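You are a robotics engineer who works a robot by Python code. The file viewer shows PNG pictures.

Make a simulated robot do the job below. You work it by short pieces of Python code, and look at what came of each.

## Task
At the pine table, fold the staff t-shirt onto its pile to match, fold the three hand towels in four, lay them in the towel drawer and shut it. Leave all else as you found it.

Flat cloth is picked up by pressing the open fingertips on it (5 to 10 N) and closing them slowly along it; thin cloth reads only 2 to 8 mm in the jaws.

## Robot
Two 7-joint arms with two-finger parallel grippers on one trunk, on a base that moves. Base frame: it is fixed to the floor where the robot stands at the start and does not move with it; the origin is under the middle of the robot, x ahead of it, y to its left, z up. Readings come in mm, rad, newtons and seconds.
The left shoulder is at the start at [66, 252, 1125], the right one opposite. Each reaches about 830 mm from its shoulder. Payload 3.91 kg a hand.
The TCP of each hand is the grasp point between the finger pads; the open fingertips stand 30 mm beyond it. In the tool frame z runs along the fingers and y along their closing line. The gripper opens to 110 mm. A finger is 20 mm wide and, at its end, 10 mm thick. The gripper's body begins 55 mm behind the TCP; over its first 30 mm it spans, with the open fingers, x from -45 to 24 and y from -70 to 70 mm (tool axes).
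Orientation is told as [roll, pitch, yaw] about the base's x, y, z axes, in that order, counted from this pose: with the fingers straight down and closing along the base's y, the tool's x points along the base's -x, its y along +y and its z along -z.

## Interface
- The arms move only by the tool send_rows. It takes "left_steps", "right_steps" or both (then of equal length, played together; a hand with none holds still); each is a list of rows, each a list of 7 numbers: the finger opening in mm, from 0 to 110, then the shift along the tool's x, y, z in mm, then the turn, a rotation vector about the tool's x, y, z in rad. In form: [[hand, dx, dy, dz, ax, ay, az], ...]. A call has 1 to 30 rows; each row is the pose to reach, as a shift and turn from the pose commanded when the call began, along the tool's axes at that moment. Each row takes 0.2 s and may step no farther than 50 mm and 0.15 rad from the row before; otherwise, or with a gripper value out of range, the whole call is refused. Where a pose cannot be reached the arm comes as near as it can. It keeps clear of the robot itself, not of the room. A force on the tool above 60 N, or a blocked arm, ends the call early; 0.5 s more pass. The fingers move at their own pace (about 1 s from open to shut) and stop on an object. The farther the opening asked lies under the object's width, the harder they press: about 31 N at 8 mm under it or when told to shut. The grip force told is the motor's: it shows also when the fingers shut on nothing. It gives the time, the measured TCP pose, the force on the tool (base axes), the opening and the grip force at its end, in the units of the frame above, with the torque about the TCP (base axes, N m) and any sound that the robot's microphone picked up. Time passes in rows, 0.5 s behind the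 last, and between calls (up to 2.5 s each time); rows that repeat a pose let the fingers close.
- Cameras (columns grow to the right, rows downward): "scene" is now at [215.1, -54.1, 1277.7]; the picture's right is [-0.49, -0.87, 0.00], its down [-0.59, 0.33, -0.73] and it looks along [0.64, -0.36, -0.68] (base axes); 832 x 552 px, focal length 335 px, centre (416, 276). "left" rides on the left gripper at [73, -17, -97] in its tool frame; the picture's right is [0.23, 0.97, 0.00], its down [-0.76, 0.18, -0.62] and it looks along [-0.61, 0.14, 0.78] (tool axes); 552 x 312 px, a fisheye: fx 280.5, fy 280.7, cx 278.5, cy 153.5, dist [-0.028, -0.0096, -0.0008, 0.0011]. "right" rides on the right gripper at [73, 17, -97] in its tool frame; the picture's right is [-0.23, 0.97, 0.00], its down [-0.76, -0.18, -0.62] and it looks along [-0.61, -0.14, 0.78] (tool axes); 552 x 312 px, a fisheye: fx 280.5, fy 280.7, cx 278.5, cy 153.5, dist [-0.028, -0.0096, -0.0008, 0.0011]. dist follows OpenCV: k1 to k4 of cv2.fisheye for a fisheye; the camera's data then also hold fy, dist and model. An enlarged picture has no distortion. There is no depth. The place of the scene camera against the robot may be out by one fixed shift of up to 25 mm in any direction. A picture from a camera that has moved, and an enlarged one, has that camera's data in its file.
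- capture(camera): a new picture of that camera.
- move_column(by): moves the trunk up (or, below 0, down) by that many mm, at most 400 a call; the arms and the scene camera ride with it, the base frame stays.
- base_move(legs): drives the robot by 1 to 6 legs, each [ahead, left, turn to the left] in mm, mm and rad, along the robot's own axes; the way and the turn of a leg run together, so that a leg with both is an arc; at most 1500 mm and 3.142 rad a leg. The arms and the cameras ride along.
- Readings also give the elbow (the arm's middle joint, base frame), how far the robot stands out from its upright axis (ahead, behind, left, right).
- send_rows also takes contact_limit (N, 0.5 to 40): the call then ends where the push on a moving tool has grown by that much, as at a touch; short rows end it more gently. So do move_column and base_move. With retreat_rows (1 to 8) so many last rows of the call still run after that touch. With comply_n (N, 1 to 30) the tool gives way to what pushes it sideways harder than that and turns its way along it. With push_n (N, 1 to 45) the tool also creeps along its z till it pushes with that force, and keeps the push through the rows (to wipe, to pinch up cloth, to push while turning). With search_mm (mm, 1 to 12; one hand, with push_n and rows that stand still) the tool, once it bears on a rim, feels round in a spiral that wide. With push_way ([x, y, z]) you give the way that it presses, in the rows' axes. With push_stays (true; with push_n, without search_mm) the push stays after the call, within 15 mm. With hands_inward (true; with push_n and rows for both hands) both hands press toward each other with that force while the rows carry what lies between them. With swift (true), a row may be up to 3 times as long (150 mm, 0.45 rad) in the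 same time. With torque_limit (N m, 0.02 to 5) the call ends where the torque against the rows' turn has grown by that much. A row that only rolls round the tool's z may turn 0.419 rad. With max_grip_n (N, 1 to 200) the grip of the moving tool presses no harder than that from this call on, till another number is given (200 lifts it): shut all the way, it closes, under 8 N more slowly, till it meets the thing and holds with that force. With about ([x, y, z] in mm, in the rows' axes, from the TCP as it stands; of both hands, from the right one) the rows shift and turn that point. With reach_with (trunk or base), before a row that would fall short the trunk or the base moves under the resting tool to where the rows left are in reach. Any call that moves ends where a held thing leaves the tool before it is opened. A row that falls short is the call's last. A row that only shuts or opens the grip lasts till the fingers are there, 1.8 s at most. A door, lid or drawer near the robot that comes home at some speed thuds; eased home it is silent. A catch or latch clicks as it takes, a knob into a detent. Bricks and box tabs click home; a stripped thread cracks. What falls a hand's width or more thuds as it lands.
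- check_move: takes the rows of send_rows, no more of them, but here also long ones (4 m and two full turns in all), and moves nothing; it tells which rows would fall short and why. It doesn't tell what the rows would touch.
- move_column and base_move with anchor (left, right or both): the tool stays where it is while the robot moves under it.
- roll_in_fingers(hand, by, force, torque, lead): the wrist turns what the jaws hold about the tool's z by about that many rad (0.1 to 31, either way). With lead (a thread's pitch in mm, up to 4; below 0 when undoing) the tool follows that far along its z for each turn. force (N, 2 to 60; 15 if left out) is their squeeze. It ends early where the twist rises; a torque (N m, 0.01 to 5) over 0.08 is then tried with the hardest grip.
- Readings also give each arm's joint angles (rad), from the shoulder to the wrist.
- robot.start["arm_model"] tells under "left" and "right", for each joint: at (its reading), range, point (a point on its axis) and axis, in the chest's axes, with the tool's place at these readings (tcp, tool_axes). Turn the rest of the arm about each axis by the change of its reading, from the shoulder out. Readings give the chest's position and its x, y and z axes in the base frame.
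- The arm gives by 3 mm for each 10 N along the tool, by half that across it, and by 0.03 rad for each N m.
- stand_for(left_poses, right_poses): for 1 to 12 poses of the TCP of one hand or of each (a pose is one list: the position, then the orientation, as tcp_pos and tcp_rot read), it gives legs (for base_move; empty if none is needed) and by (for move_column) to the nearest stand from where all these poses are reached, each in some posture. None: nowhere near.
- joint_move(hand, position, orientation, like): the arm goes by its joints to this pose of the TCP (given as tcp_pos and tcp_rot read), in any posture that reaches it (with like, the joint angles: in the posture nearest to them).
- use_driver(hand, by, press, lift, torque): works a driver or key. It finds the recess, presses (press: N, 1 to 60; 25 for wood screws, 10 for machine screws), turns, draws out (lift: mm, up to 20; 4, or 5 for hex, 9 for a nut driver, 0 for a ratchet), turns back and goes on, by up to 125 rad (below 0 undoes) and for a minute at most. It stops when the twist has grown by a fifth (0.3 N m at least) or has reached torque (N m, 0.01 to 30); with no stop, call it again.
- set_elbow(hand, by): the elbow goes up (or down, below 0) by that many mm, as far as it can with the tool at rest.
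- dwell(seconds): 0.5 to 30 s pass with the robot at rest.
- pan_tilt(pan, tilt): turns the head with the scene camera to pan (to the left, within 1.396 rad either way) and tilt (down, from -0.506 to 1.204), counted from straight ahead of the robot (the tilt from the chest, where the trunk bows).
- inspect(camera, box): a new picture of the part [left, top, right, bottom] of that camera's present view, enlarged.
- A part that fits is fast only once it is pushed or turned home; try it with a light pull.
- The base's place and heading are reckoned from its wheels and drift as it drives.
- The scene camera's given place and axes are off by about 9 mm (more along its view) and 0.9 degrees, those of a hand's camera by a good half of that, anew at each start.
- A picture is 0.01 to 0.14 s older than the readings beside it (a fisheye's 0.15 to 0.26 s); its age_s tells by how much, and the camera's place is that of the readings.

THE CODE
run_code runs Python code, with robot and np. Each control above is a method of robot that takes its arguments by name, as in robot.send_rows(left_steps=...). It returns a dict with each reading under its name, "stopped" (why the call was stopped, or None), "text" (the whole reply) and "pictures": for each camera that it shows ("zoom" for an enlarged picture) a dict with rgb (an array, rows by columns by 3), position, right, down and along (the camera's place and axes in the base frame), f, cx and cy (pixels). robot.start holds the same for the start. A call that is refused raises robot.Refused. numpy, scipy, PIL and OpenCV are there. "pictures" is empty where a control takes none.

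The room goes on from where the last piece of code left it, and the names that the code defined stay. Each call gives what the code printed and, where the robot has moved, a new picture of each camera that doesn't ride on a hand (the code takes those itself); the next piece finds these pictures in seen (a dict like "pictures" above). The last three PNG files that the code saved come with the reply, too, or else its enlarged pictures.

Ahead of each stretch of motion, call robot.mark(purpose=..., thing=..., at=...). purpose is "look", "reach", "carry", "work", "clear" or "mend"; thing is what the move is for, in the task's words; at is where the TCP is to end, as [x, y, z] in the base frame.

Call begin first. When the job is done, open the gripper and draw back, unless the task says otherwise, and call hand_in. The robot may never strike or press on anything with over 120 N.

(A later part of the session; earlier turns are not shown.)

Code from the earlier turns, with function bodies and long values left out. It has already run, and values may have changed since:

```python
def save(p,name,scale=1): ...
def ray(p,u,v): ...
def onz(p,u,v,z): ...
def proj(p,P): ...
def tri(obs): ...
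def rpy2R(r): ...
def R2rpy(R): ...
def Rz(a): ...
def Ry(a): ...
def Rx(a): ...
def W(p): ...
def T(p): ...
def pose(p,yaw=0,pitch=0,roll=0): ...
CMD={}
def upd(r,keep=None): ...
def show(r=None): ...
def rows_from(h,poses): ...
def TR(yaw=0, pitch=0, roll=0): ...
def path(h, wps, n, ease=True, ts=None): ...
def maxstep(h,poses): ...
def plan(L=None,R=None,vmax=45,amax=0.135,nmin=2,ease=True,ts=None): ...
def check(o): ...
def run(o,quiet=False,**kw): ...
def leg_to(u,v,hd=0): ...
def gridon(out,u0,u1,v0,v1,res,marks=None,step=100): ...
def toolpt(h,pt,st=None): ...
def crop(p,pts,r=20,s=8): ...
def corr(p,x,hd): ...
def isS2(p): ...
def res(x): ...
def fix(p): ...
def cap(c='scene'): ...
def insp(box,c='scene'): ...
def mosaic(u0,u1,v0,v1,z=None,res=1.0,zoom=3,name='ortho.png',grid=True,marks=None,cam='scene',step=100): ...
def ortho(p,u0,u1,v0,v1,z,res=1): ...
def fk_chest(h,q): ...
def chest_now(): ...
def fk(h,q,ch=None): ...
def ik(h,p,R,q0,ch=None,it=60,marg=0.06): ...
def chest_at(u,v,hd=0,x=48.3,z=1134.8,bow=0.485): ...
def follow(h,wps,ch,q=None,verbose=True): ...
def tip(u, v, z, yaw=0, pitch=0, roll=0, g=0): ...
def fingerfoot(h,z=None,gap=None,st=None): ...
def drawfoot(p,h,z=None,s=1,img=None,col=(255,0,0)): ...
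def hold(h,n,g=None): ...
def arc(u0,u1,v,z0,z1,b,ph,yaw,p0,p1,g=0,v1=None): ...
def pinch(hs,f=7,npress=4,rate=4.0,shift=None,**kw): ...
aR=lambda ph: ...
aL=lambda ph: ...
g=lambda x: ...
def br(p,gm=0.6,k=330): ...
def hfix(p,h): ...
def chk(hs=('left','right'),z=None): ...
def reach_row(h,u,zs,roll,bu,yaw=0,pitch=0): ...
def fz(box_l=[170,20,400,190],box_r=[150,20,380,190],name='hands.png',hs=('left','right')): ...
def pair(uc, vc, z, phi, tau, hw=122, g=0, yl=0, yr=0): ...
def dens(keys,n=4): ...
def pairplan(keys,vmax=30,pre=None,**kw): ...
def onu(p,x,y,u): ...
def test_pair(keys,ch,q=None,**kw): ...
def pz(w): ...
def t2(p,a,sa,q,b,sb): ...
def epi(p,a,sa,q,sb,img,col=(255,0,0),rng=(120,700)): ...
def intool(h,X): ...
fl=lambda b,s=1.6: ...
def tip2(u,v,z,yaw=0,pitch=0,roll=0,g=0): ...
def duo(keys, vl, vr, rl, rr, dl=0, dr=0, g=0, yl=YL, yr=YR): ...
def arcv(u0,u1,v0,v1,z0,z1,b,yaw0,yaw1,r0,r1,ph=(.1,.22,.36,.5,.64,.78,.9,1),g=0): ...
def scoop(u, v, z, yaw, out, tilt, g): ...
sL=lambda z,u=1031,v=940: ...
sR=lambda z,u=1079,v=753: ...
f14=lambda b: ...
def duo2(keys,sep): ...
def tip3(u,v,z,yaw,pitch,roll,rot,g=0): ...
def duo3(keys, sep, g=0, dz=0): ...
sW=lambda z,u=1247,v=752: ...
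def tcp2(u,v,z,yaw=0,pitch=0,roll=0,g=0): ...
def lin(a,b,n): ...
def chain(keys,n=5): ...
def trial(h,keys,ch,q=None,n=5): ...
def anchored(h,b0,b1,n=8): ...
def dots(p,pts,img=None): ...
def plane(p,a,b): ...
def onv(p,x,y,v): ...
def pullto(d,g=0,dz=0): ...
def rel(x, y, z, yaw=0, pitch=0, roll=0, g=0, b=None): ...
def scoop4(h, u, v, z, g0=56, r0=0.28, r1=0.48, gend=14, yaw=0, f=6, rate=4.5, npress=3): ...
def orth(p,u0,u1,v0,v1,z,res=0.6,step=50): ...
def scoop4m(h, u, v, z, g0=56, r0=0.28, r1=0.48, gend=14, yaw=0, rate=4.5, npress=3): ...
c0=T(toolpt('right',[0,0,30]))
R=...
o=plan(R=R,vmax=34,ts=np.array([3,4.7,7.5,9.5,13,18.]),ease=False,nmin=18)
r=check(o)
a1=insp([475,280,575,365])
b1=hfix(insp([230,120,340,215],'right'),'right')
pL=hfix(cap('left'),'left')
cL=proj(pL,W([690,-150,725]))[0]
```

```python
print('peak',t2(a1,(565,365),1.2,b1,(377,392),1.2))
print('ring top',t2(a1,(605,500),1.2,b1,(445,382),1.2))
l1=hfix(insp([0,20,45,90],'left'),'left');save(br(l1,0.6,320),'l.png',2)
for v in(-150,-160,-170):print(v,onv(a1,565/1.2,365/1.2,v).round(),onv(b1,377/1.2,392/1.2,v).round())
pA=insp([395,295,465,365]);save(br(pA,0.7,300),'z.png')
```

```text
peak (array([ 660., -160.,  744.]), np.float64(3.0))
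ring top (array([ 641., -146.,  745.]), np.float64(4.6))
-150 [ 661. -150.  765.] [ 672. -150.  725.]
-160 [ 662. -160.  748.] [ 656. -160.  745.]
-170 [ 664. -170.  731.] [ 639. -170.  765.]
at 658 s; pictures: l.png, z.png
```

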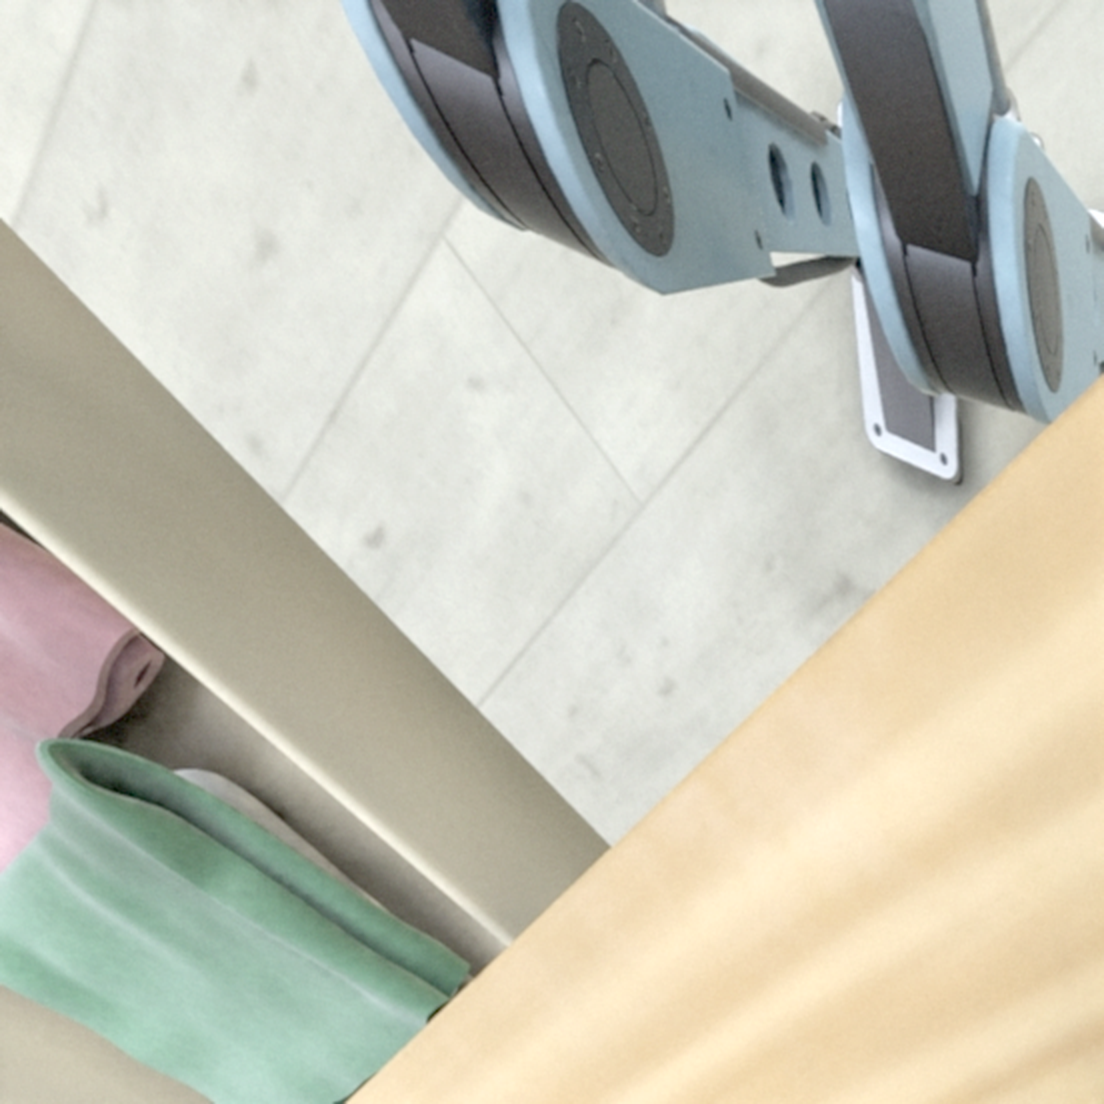

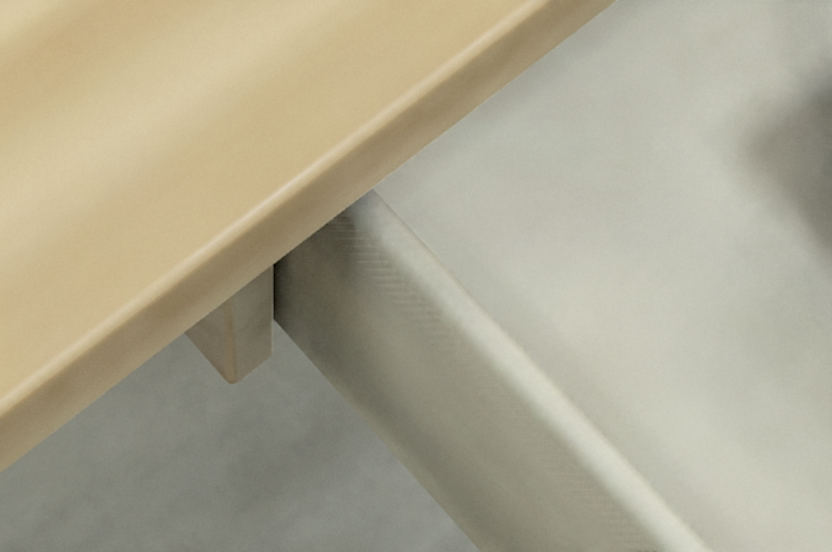

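```python
print('ring corner',t2(a1,(660,560),1.2,l1,(40,750),2), 'ring top',t2(a1,(605,500),1.2,l1,(120,792),2))
e=T(onz(pA,280,195,801));print('edge top',e.round(),'underside',onu(pA,300,245,e[0]).round())
pP=insp([620,300,790,475]);save(br(pP,0.7,300),'z.png')
print('panel top',[T(onz(cap(),x,y,768)).round() for x,y in[(759,327),(665,470)]])
for pit,rol in[(-0.65,0.0),(-0.6,0.25),(-0.5,0.35)]:
    keys=[CMD['right']+(29,),tip2(390,-245,840,0.35,pit/2,rol),tip2(372,-215,760,0,pit,rol),tip2(392,-215,730,0,pit,rol),tip2(580,-218,730,0,pit,rol),tip2(790,-222,730,0,pit,rol)]
    print(pit,rol,[(x[0],x[1][3:]) for x in trial('right',keys,None)])
```

```text
ring corner (array([ 617., -140.,  734.]), np.float64(8.2)) ring top (array([ 632., -146.,  724.]), np.float64(10.3))
edge top [786.   1. 801.] underside [786.  -4. 771.]
panel top [array([ 418., -425.,  768.]), array([ 423., -114.,  768.])]
-0.65 0.0 [(0, [2.4, 1.4, -1.1, -0.7]), (0, [2.3, 1.5, -0.6, -0.8]), (0, [2.2, 1.5, -0.4, -0.7]), (0, [2.1, 0.4, -0.4, 0.9]), (0, [1.7, 0.7, -0.3, 1.0])]
-0.6 0.25 [(0, [2.2, 1.7, -1.2, -0.9]), (0, [2.1, 1.9, -0.8, -1.0]), (0, [2.1, 1.9, -0.7, -1.0]), (0, [2.0, 1.9, -0.2, -0.5]), (0, [1.5, 2.1, -0.3, -0.4])]
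-0.5 0.35 [(0, [2.1, 1.8, -1.3, -0.9]), (0, [2.1, 1.9, -0.9, -0.9]), (0, [2.0, 2.0, -0.8, -1.0]), (0, [1.9, 2.1, -0.4, -0.6]), (0, [1.3, 2.3, -0.6, -0.6])]
at 658 s; pictures: z.png
```

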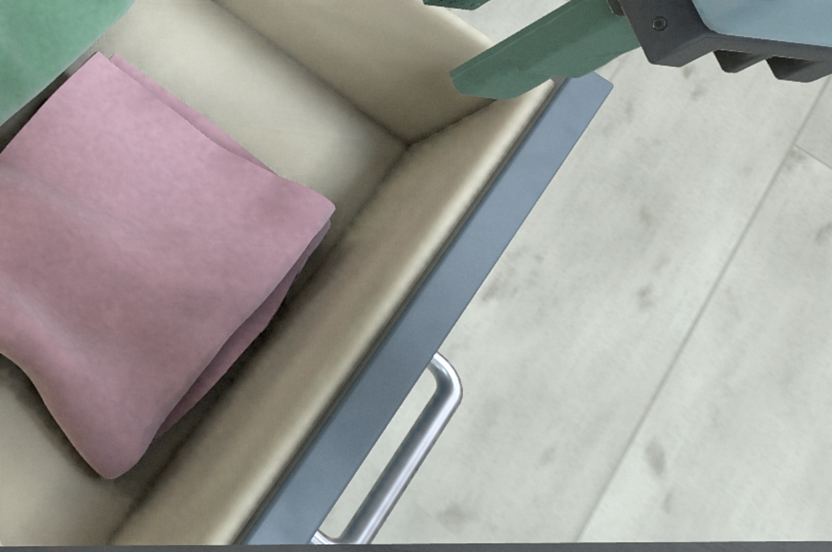

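```python
def bodyclear(w):
    pts=np.array([[x,y,z] for x in(-45,24) for y in(-70,70) for z in(-55,-85)]);P=np.array([T(w[0]+w[1]@p) for p in pts]);i=P[:,0].argmax();return P[i].round()
for pit,rol in[(-0.75,-0.2),(-0.8,-0.35),(-0.72,0)]:
    keys=[CMD['right']+(29,),tip2(385,-250,840,0.35,pit/2,0),tip2(368,-220,765,0,pit,rol),tip2(390,-215,730,0,pit,rol),tip2(490,-218,730,0,pit,rol),tip2(640,-218,730,0,pit,rol),tip2(785,-222,730,0,pit,rol)]
    print(pit,rol,[(x[0],x[1][3:]) for x in trial('right',keys,None)],bodyclear(keys[-1]))
    check(plan(R=keys[1:],vmax=48,amax=0.15,ease=False))
```

```text
-0.75 -0.2 [(0, [2.4, 1.5, -1.1, -0.8]), (0, [2.3, 1.4, -0.5, -0.8]), (0, [2.3, -0.3, -0.1, 1.1]), (0, [2.3, -0.4, -0.5, 1.4]), (0, [2.1, -0.1, -0.7, 1.5]), (0, [1.8, 0.2, -0.6, 1.5])] [ 771. -137.  811.]
19 rows: right hand would fall short: row 15, 16, 17, 18, 19 (row 15: joint 3, 5 at its end (1 is at the shoulder); short by 11.0 mm and 0.017 rad; another posture of the arm reaches the last pose; with reach_with the robot looks for a place from which the rows are in reach)
-0.8 -0.35 [(0, [2.4, 1.5, -1.1, -0.8]), (5, [2.4, 1.2, -0.4, -0.7]), (43, [2.3, 1.2, -0.5, -0.8]), (100, [2.4, 1.1, -0.8, -0.6]), (212, [2.5, 1.2, -1.0, -0.5]), (259, [1.8, 0.1, -0.9, 1.5])] [ 776. -127.  801.]
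20 rows: right hand would fall short: row 17, 18, 19, 20 (row 17: joint 3, 5 at its end (1 is at the shoulder); short by 22.0 mm and 0.017 rad; another posture of the arm reaches the last pose; with reach_with the robot looks for a place from which the rows are in reach)
-0.72 0 [(0, [2.4, 1.5, -1.1, -0.7]), (0, [2.2, 1.7, -0.7, -1.0]), (0, [2.2, 1.7, -0.3, -1.0]), (0, [2.2, 0.5, -0.2, 0.5]), (0, [2.1, 0.2, -0.4, 1.2]), (0, [1.7, 0.5, -0.3, 1.2])] [ 763. -152.  824.]
18 rows: every row is in reach
at 658 s; pictures: scene
```

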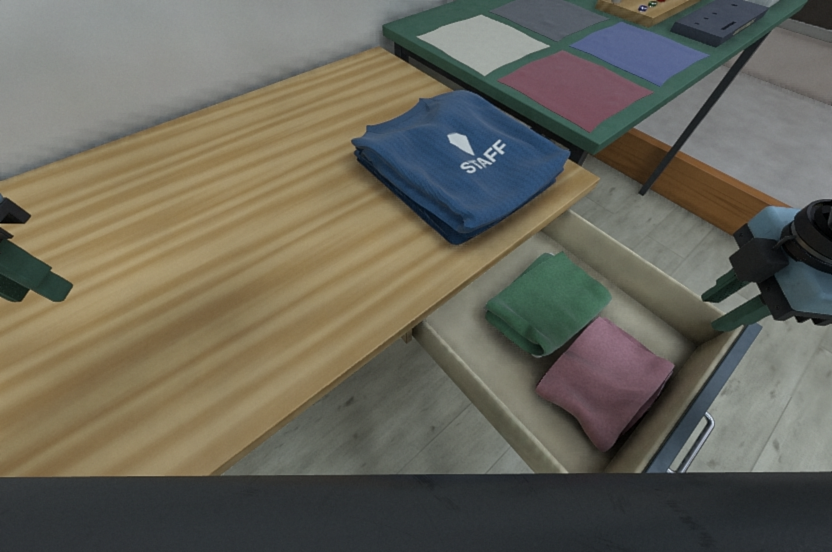

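```python
def pushp(u,pit=None):
    f=np.clip((u-400)/330,0,1);return tip3(u,-213-0.022*(u-400),730,0,-0.48-0.22*f if pit is None else pit,0,-0.022,29)
R=[tip3(392,-245,845,0,-0.2,0,0.35,29),tip3(372,-218,775,0,-0.46,0,0,29),pushp(384)]
o=plan(R=R,vmax=32)
r=check({'right':o['right']+[pushp(u) for u in np.arange(410,800,30)]})
if 'every row' in r['text']:
    robot.mark(purpose='reach',thing='towel drawer',at=[float(x) for x in pushp(400)[0]])
    run(o)
    save(br(cap('right'),0.8,280),'r.png',2)
    robot.mark(purpose='work',thing='towel drawer',at=[float(x) for x in pushp(775)[0]])
    r=run(plan(R=[pushp(425)],vmax=10,ease=False),contact_limit=7)
    print(T(toolpt('right',[0,0,30])).round(1))
```

```text
24 rows: every row is in reach
t 660.5 stopped None sound []
left T [ 970.2  319.3 1000.2] rpy [ 0.003 -0.002 -0.711] F [-0.2 -0.1  0. ] gap 29.2 gf 0.0 elb [ 921.  621. 1146.] q [ 2.36  1.46 -1.68  2.24  1.72 -1.7   0.8 ]
right T [ 369.4 -212.   757. ] rpy [-0.002 -0.478 -0.02 ] F [-0.9  0.9  0.3] gap 29.2 gf 0.1 elb [  41. -137. 1104.] q [ 2.08  1.94 -2.39  2.28  1.13 -0.54 -0.28]
base T [444. 271.] hd -0.719 chest [ 478.  238. 1138.] bow 0.48 out [420.0, 290.0, 650.0, 640.0] travel [-393.0, 122.0]
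t 662.1 stopped stopped in row 3 (right hand): the force on the tool changed by as much as was asked; the commanded pose now lies on the row's line, as far along as the tool got sound []
left T [ 970.   319.3 1000.3] rpy [ 0.003 -0.002 -0.711] F [-0.2 -0.1  0.4] gap 29.2 gf 0.1 elb [ 921.  620. 1145.] q [ 2.36  1.46 -1.68  2.24  1.72 -1.7   0.8 ]
right T [ 384.5 -212.7  756.2] rpy [-0.    -0.486 -0.024] F [-2.2  0.9  0.8] gap 29.2 gf 0.1 elb [  54. -157. 1108.] q [ 2.04  1.87 -2.37  2.28  1.06 -0.51 -0.16]
base T [445. 270.] hd -0.719 chest [ 478.  238. 1137.] bow 0.48 out [420.0, 290.0, 650.0, 650.0] travel [-392.0, 122.0]
[ 398.5 -213.1  729.7]
at 662 s; pictures: scene, r.png
```

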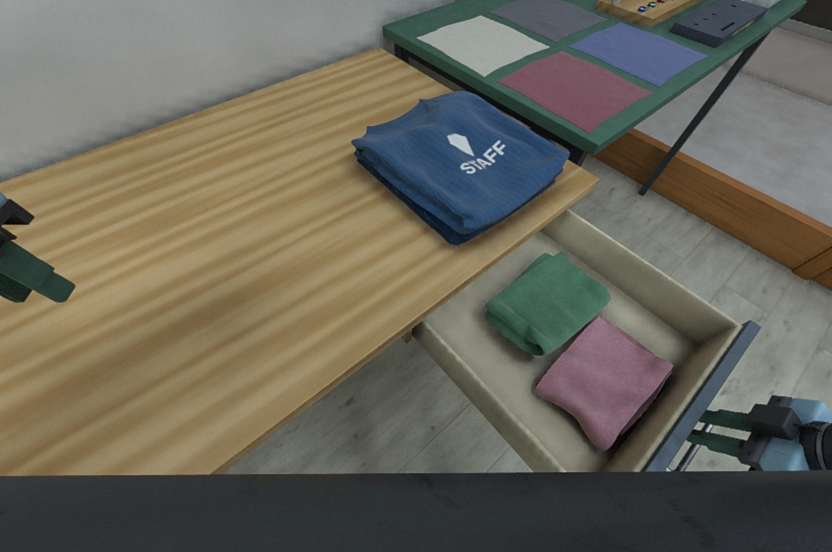

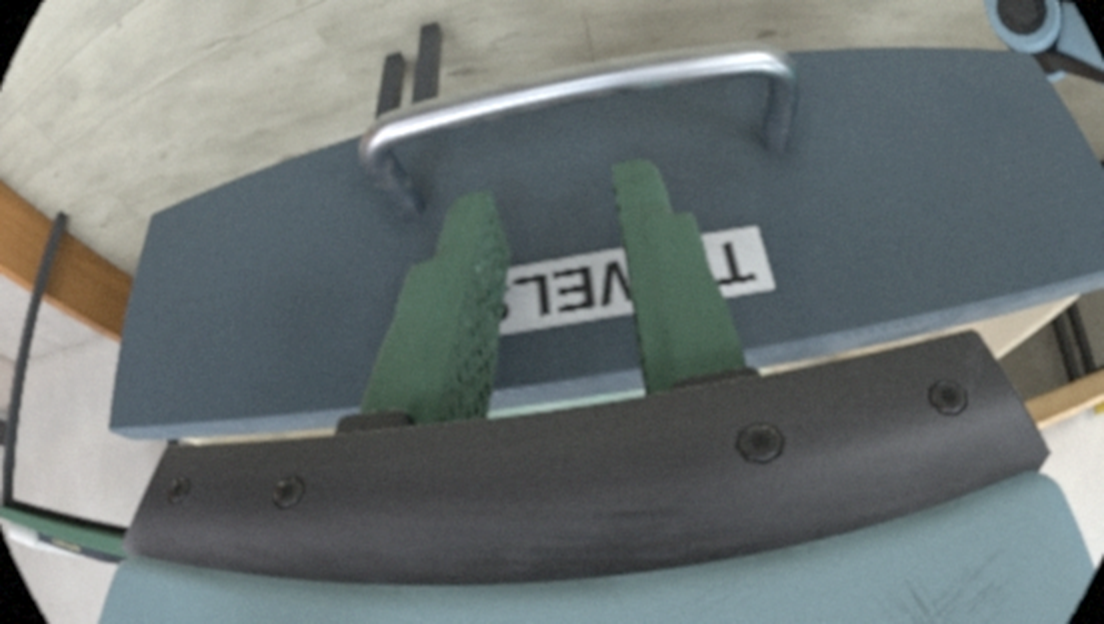

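```python
o=plan(R=[pushp(460),pushp(520),pushp(590)],vmax=18)
r=run(o)
save(br(insp([420,190,680,400]),0.7,300),'z.png',1.3)
```

```text
t 665.2 stopped None sound []
left T [ 969.   319.  1000.8] rpy [ 0.005 -0.004 -0.711] F [-0.3 -0.   0.3] gap 29.2 gf 0.3 elb [ 921.  620. 1145.] q [ 2.36  1.46 -1.68  2.24  1.72 -1.7   0.8 ]
right T [ 565.3 -216.7  753.6] rpy [ 0.    -0.583 -0.032] F [-17.7  -0.5   0.7] gap 29.2 gf 1.0 elb [ 210. -273. 1080.] q [ 1.77  1.26 -2.02  2.15  0.64 -0.53  0.66]
base T [445. 270.] hd -0.719 chest [ 476.  238. 1138.] bow 0.48 out [440.0, 290.0, 650.0, 640.0] travel [-392.0, 122.0]
at 665 s; pictures: scene, z.png
```

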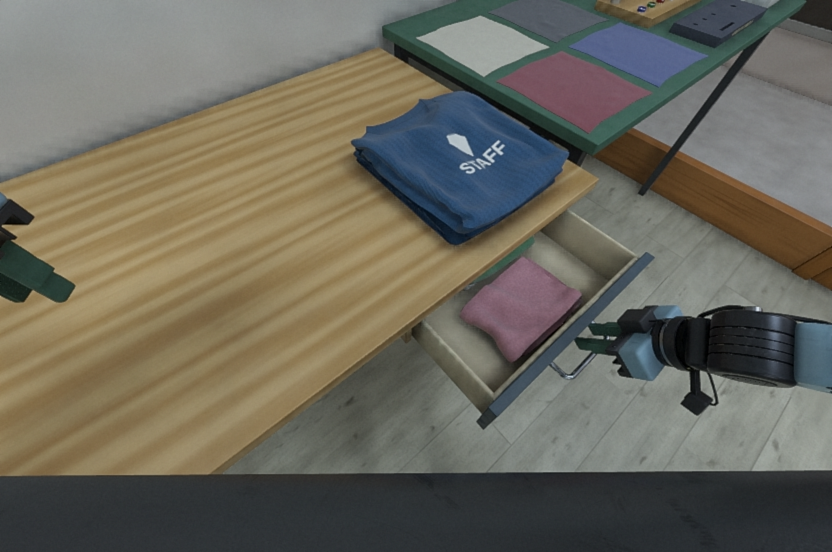

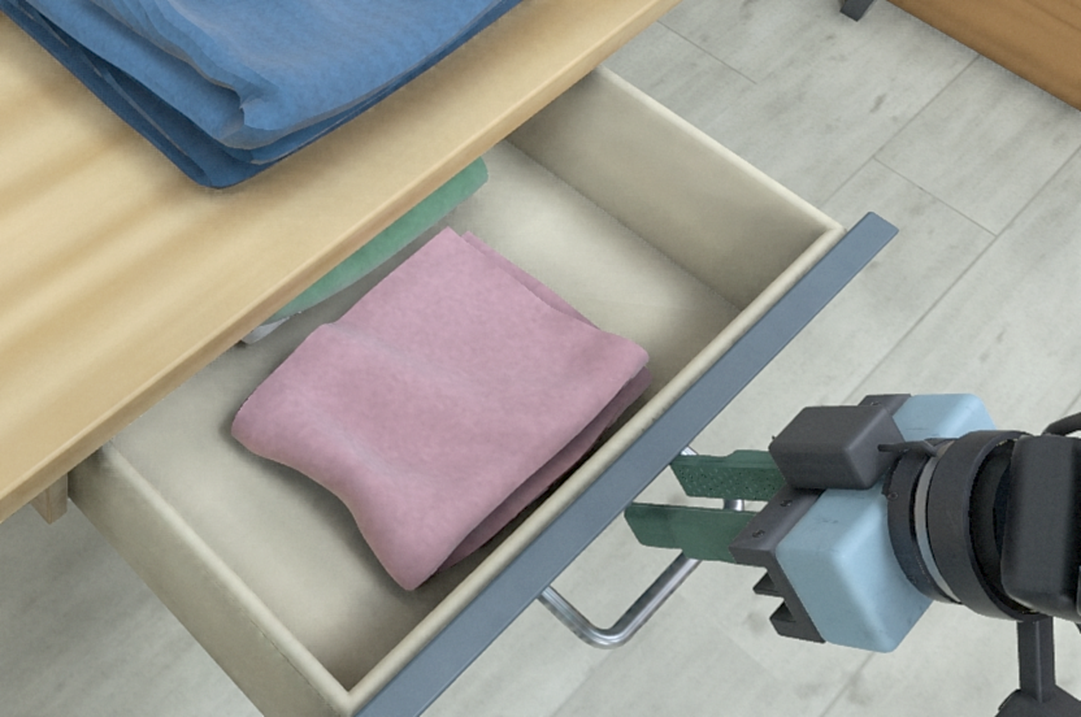

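```python
r=run(plan(R=[pushp(670),pushp(748)],vmax=18))
if not r['stopped']:
    r=run(plan(R=[pushp(800)],vmax=4,ease=False),contact_limit=14)
    print(T(toolpt('right',[0,0,30])).round(1),r.get('sound'))
    save(br(insp([400,200,640,400]),0.7,300),'z.png',1.3)
    save(br(cap('right'),0.8,280),'r.png',2)
```

```text
t 668.0 stopped None sound []
left T [ 969.3  318.8 1000.7] rpy [ 0.005 -0.002 -0.711] F [-0.4 -0.   0.2] gap 29.2 gf 0.1 elb [ 921.  620. 1145.] q [ 2.36  1.46 -1.68  2.24  1.72 -1.7   0.8 ]
right T [ 727.9 -219.4  753.2] rpy [ 0.006 -0.698 -0.031] F [-16.7  -1.   -4.2] gap 29.6 gf 1.0 elb [ 345. -287. 1048.] q [ 1.75  0.85 -1.9   1.81  0.67 -0.5   0.79]
base T [444. 271.] hd -0.719 chest [ 477.  238. 1138.] bow 0.48 out [570.0, 290.0, 650.0, 560.0] travel [-392.0, 122.0]
t 669.9 stopped stopped in row 7 (right hand): the force on the tool changed by as much as was asked; the commanded pose now lies on the row's line, as far along as the tool got sound [('heard', 'thud')]
left T [ 969.3  320.1 1000.3] rpy [ 0.005 -0.002 -0.711] F [-0.6  0.1  0.4] gap 29.2 gf 0.0 elb [ 921.  621. 1145.] q [ 2.36  1.46 -1.68  2.24  1.72 -1.7   0.8 ]
right T [ 742.6 -218.9  753.6] rpy [ 0.007 -0.686 -0.038] F [-9.1  1.1  3.6] gap 29.2 gf 0.0 elb [ 360. -286. 1048.] q [ 1.76  0.8  -1.9   1.77  0.72 -0.51  0.78]
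base T [445. 271.] hd -0.718 chest [ 477.  238. 1138.] bow 0.48 out [580.0, 290.0, 650.0, 550.0] travel [-392.0, 122.0]
[ 761.5 -219.4  730.4] None
at 670 s; pictures: scene, z.png, r.png
```

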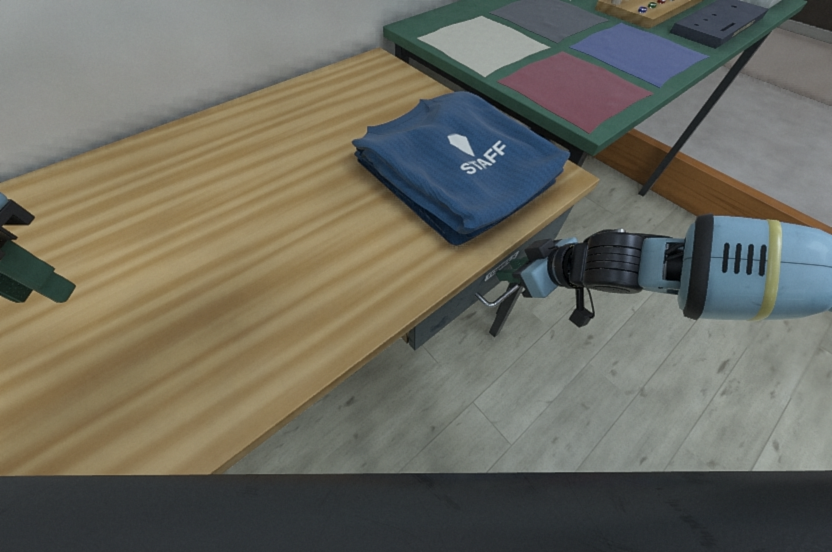

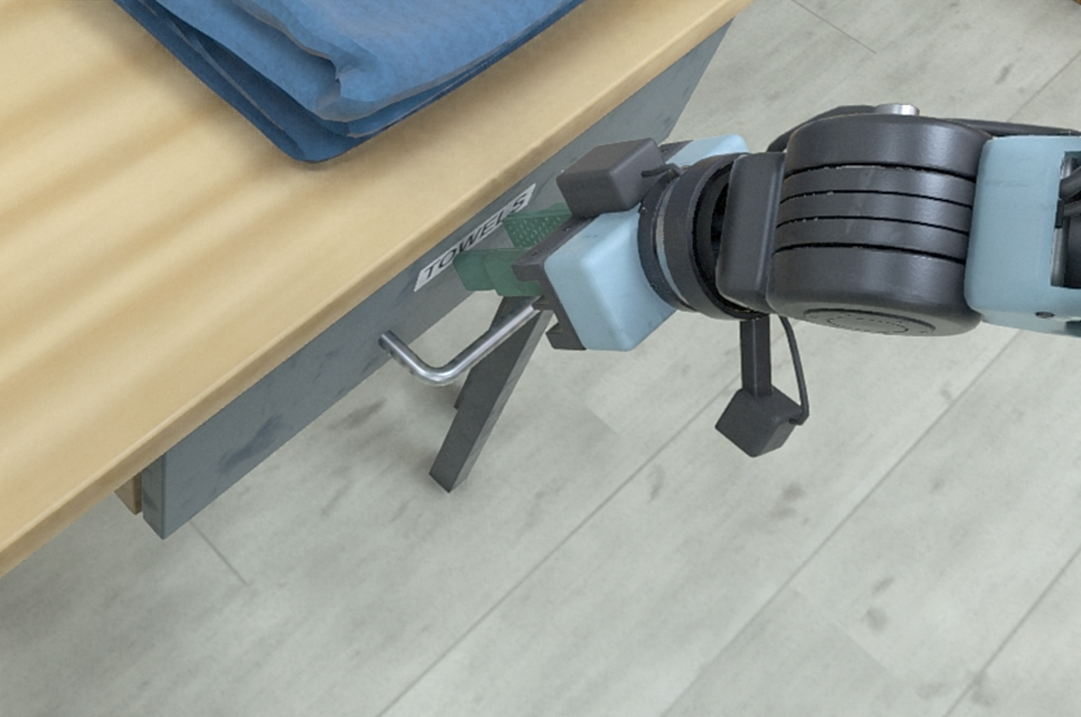

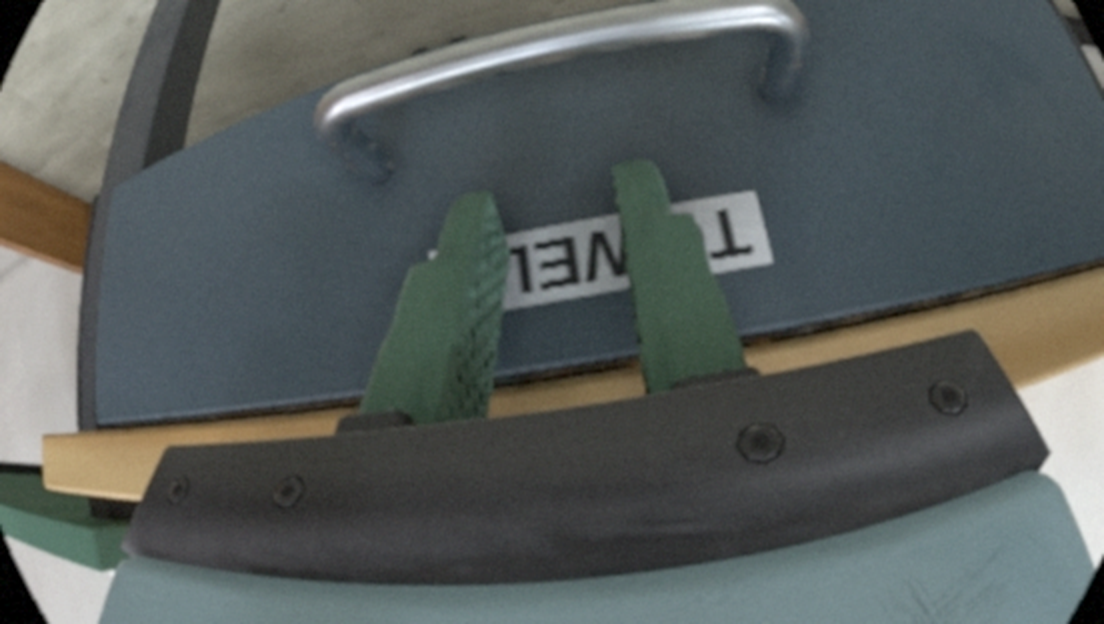

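```python
R=[tip3(715,-222,755,0,-0.66,0,-0.02,36),tip3(610,-240,820,0,-0.4,0,-0.2,60),rel(380,-400,930,0,-0.1,0,80)]
L=[rel(365,380,1000,0,0,0,36),rel(350,385,1000,0,0,0,60),rel(320,400,1000,0,0,0,80)]
o=plan(L=L,R=R,vmax=36,ts=np.array([2,5,9.]))
r=check(o)
if 'every row' in r['text']:
    robot.mark(purpose='clear',thing='towel drawer',at=[float(x) for x in R[-1][0]])
    run(o)
    pF=insp([385,195,605,360]);save(br(pF,0.7,300),'z.png',1.4)
    save(br(insp([335,75,595,255]),0.7,300),'z2.png',1.4)
    mosaic(740,1260,-520,-60,z=850,res=0.6,step=50)
```

```text
14 rows: every row is in reach
t 673.2 stopped None sound []
left T [ 948.7  361.  1000.5] rpy [ 0.002  0.    -0.718] F [-0.2 -0.4  0.2] gap 78.4 gf 0.1 elb [ 887.  658. 1131.] q [ 2.36  1.61 -1.64  2.35  1.73 -1.75  0.75]
right T [ 469.7 -281.8  929. ] rpy [ 0.    -0.106 -0.712] F [-0.6  0.5  0.2] gap 79.6 gf 0.0 elb [ 147. -246. 1131.] q [ 2.26  1.5  -1.82  2.25  1.48 -1.45  0.74]
base T [444. 271.] hd -0.719 chest [ 478.  238. 1137.] bow 0.481 out [420.0, 290.0, 650.0, 650.0] travel [-392.0, 122.0]
at 673 s; pictures: scene, z.png, z2.png, ortho.png
```

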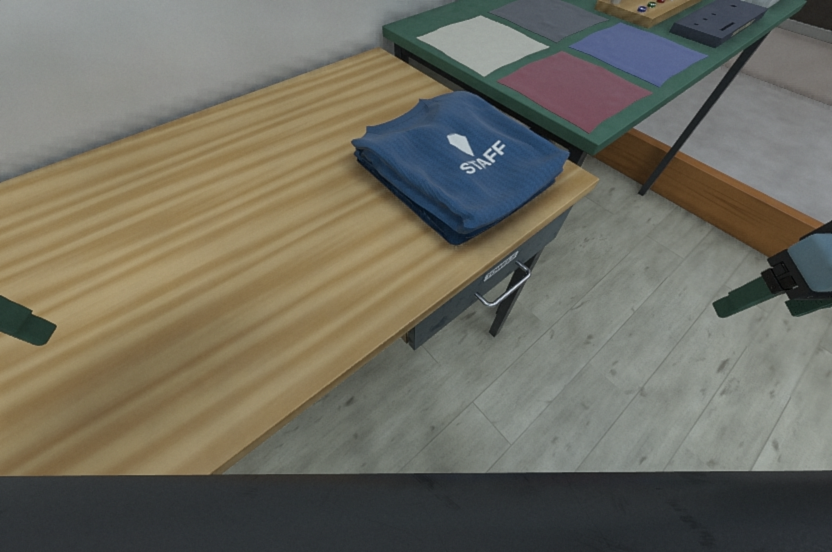

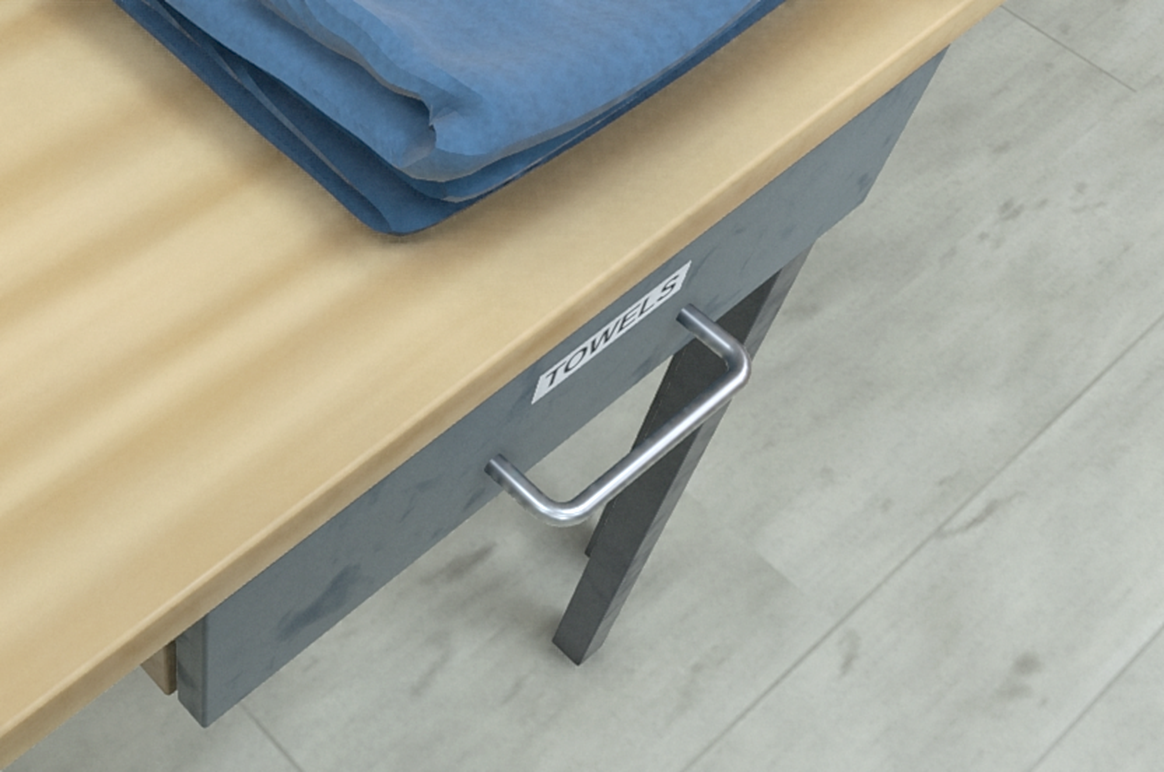

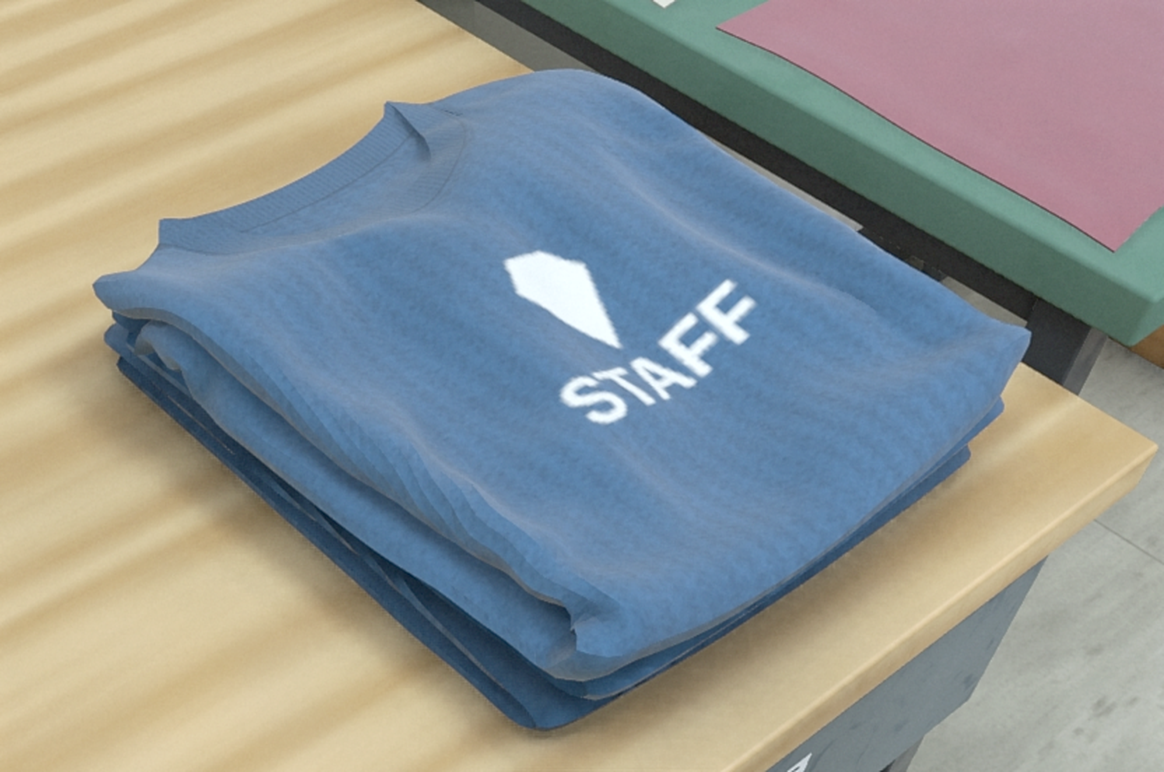

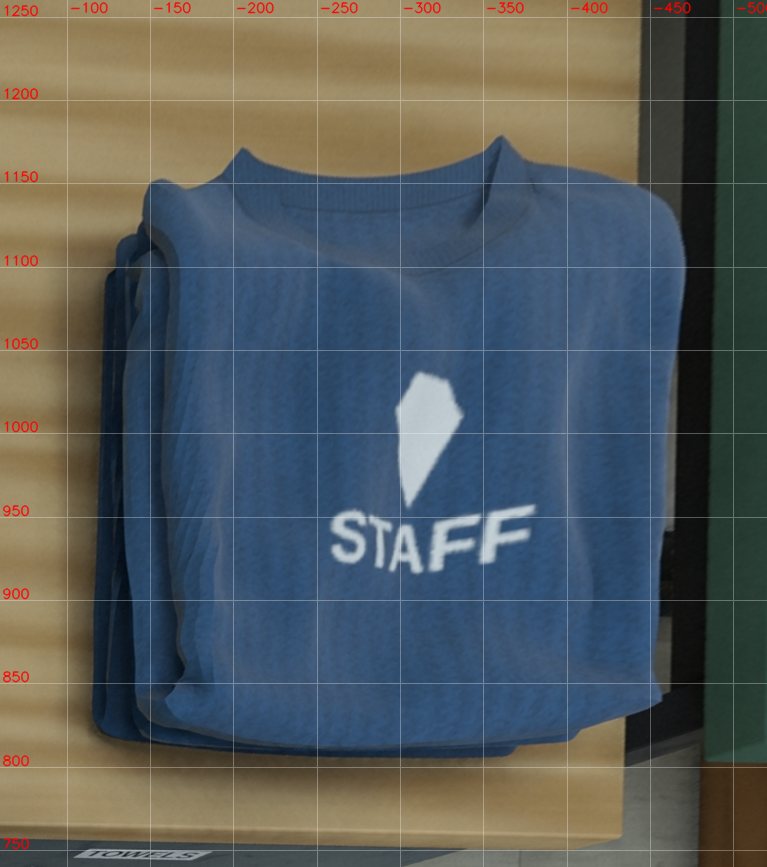

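Request:
hand_in()

```text
Handed in.
```

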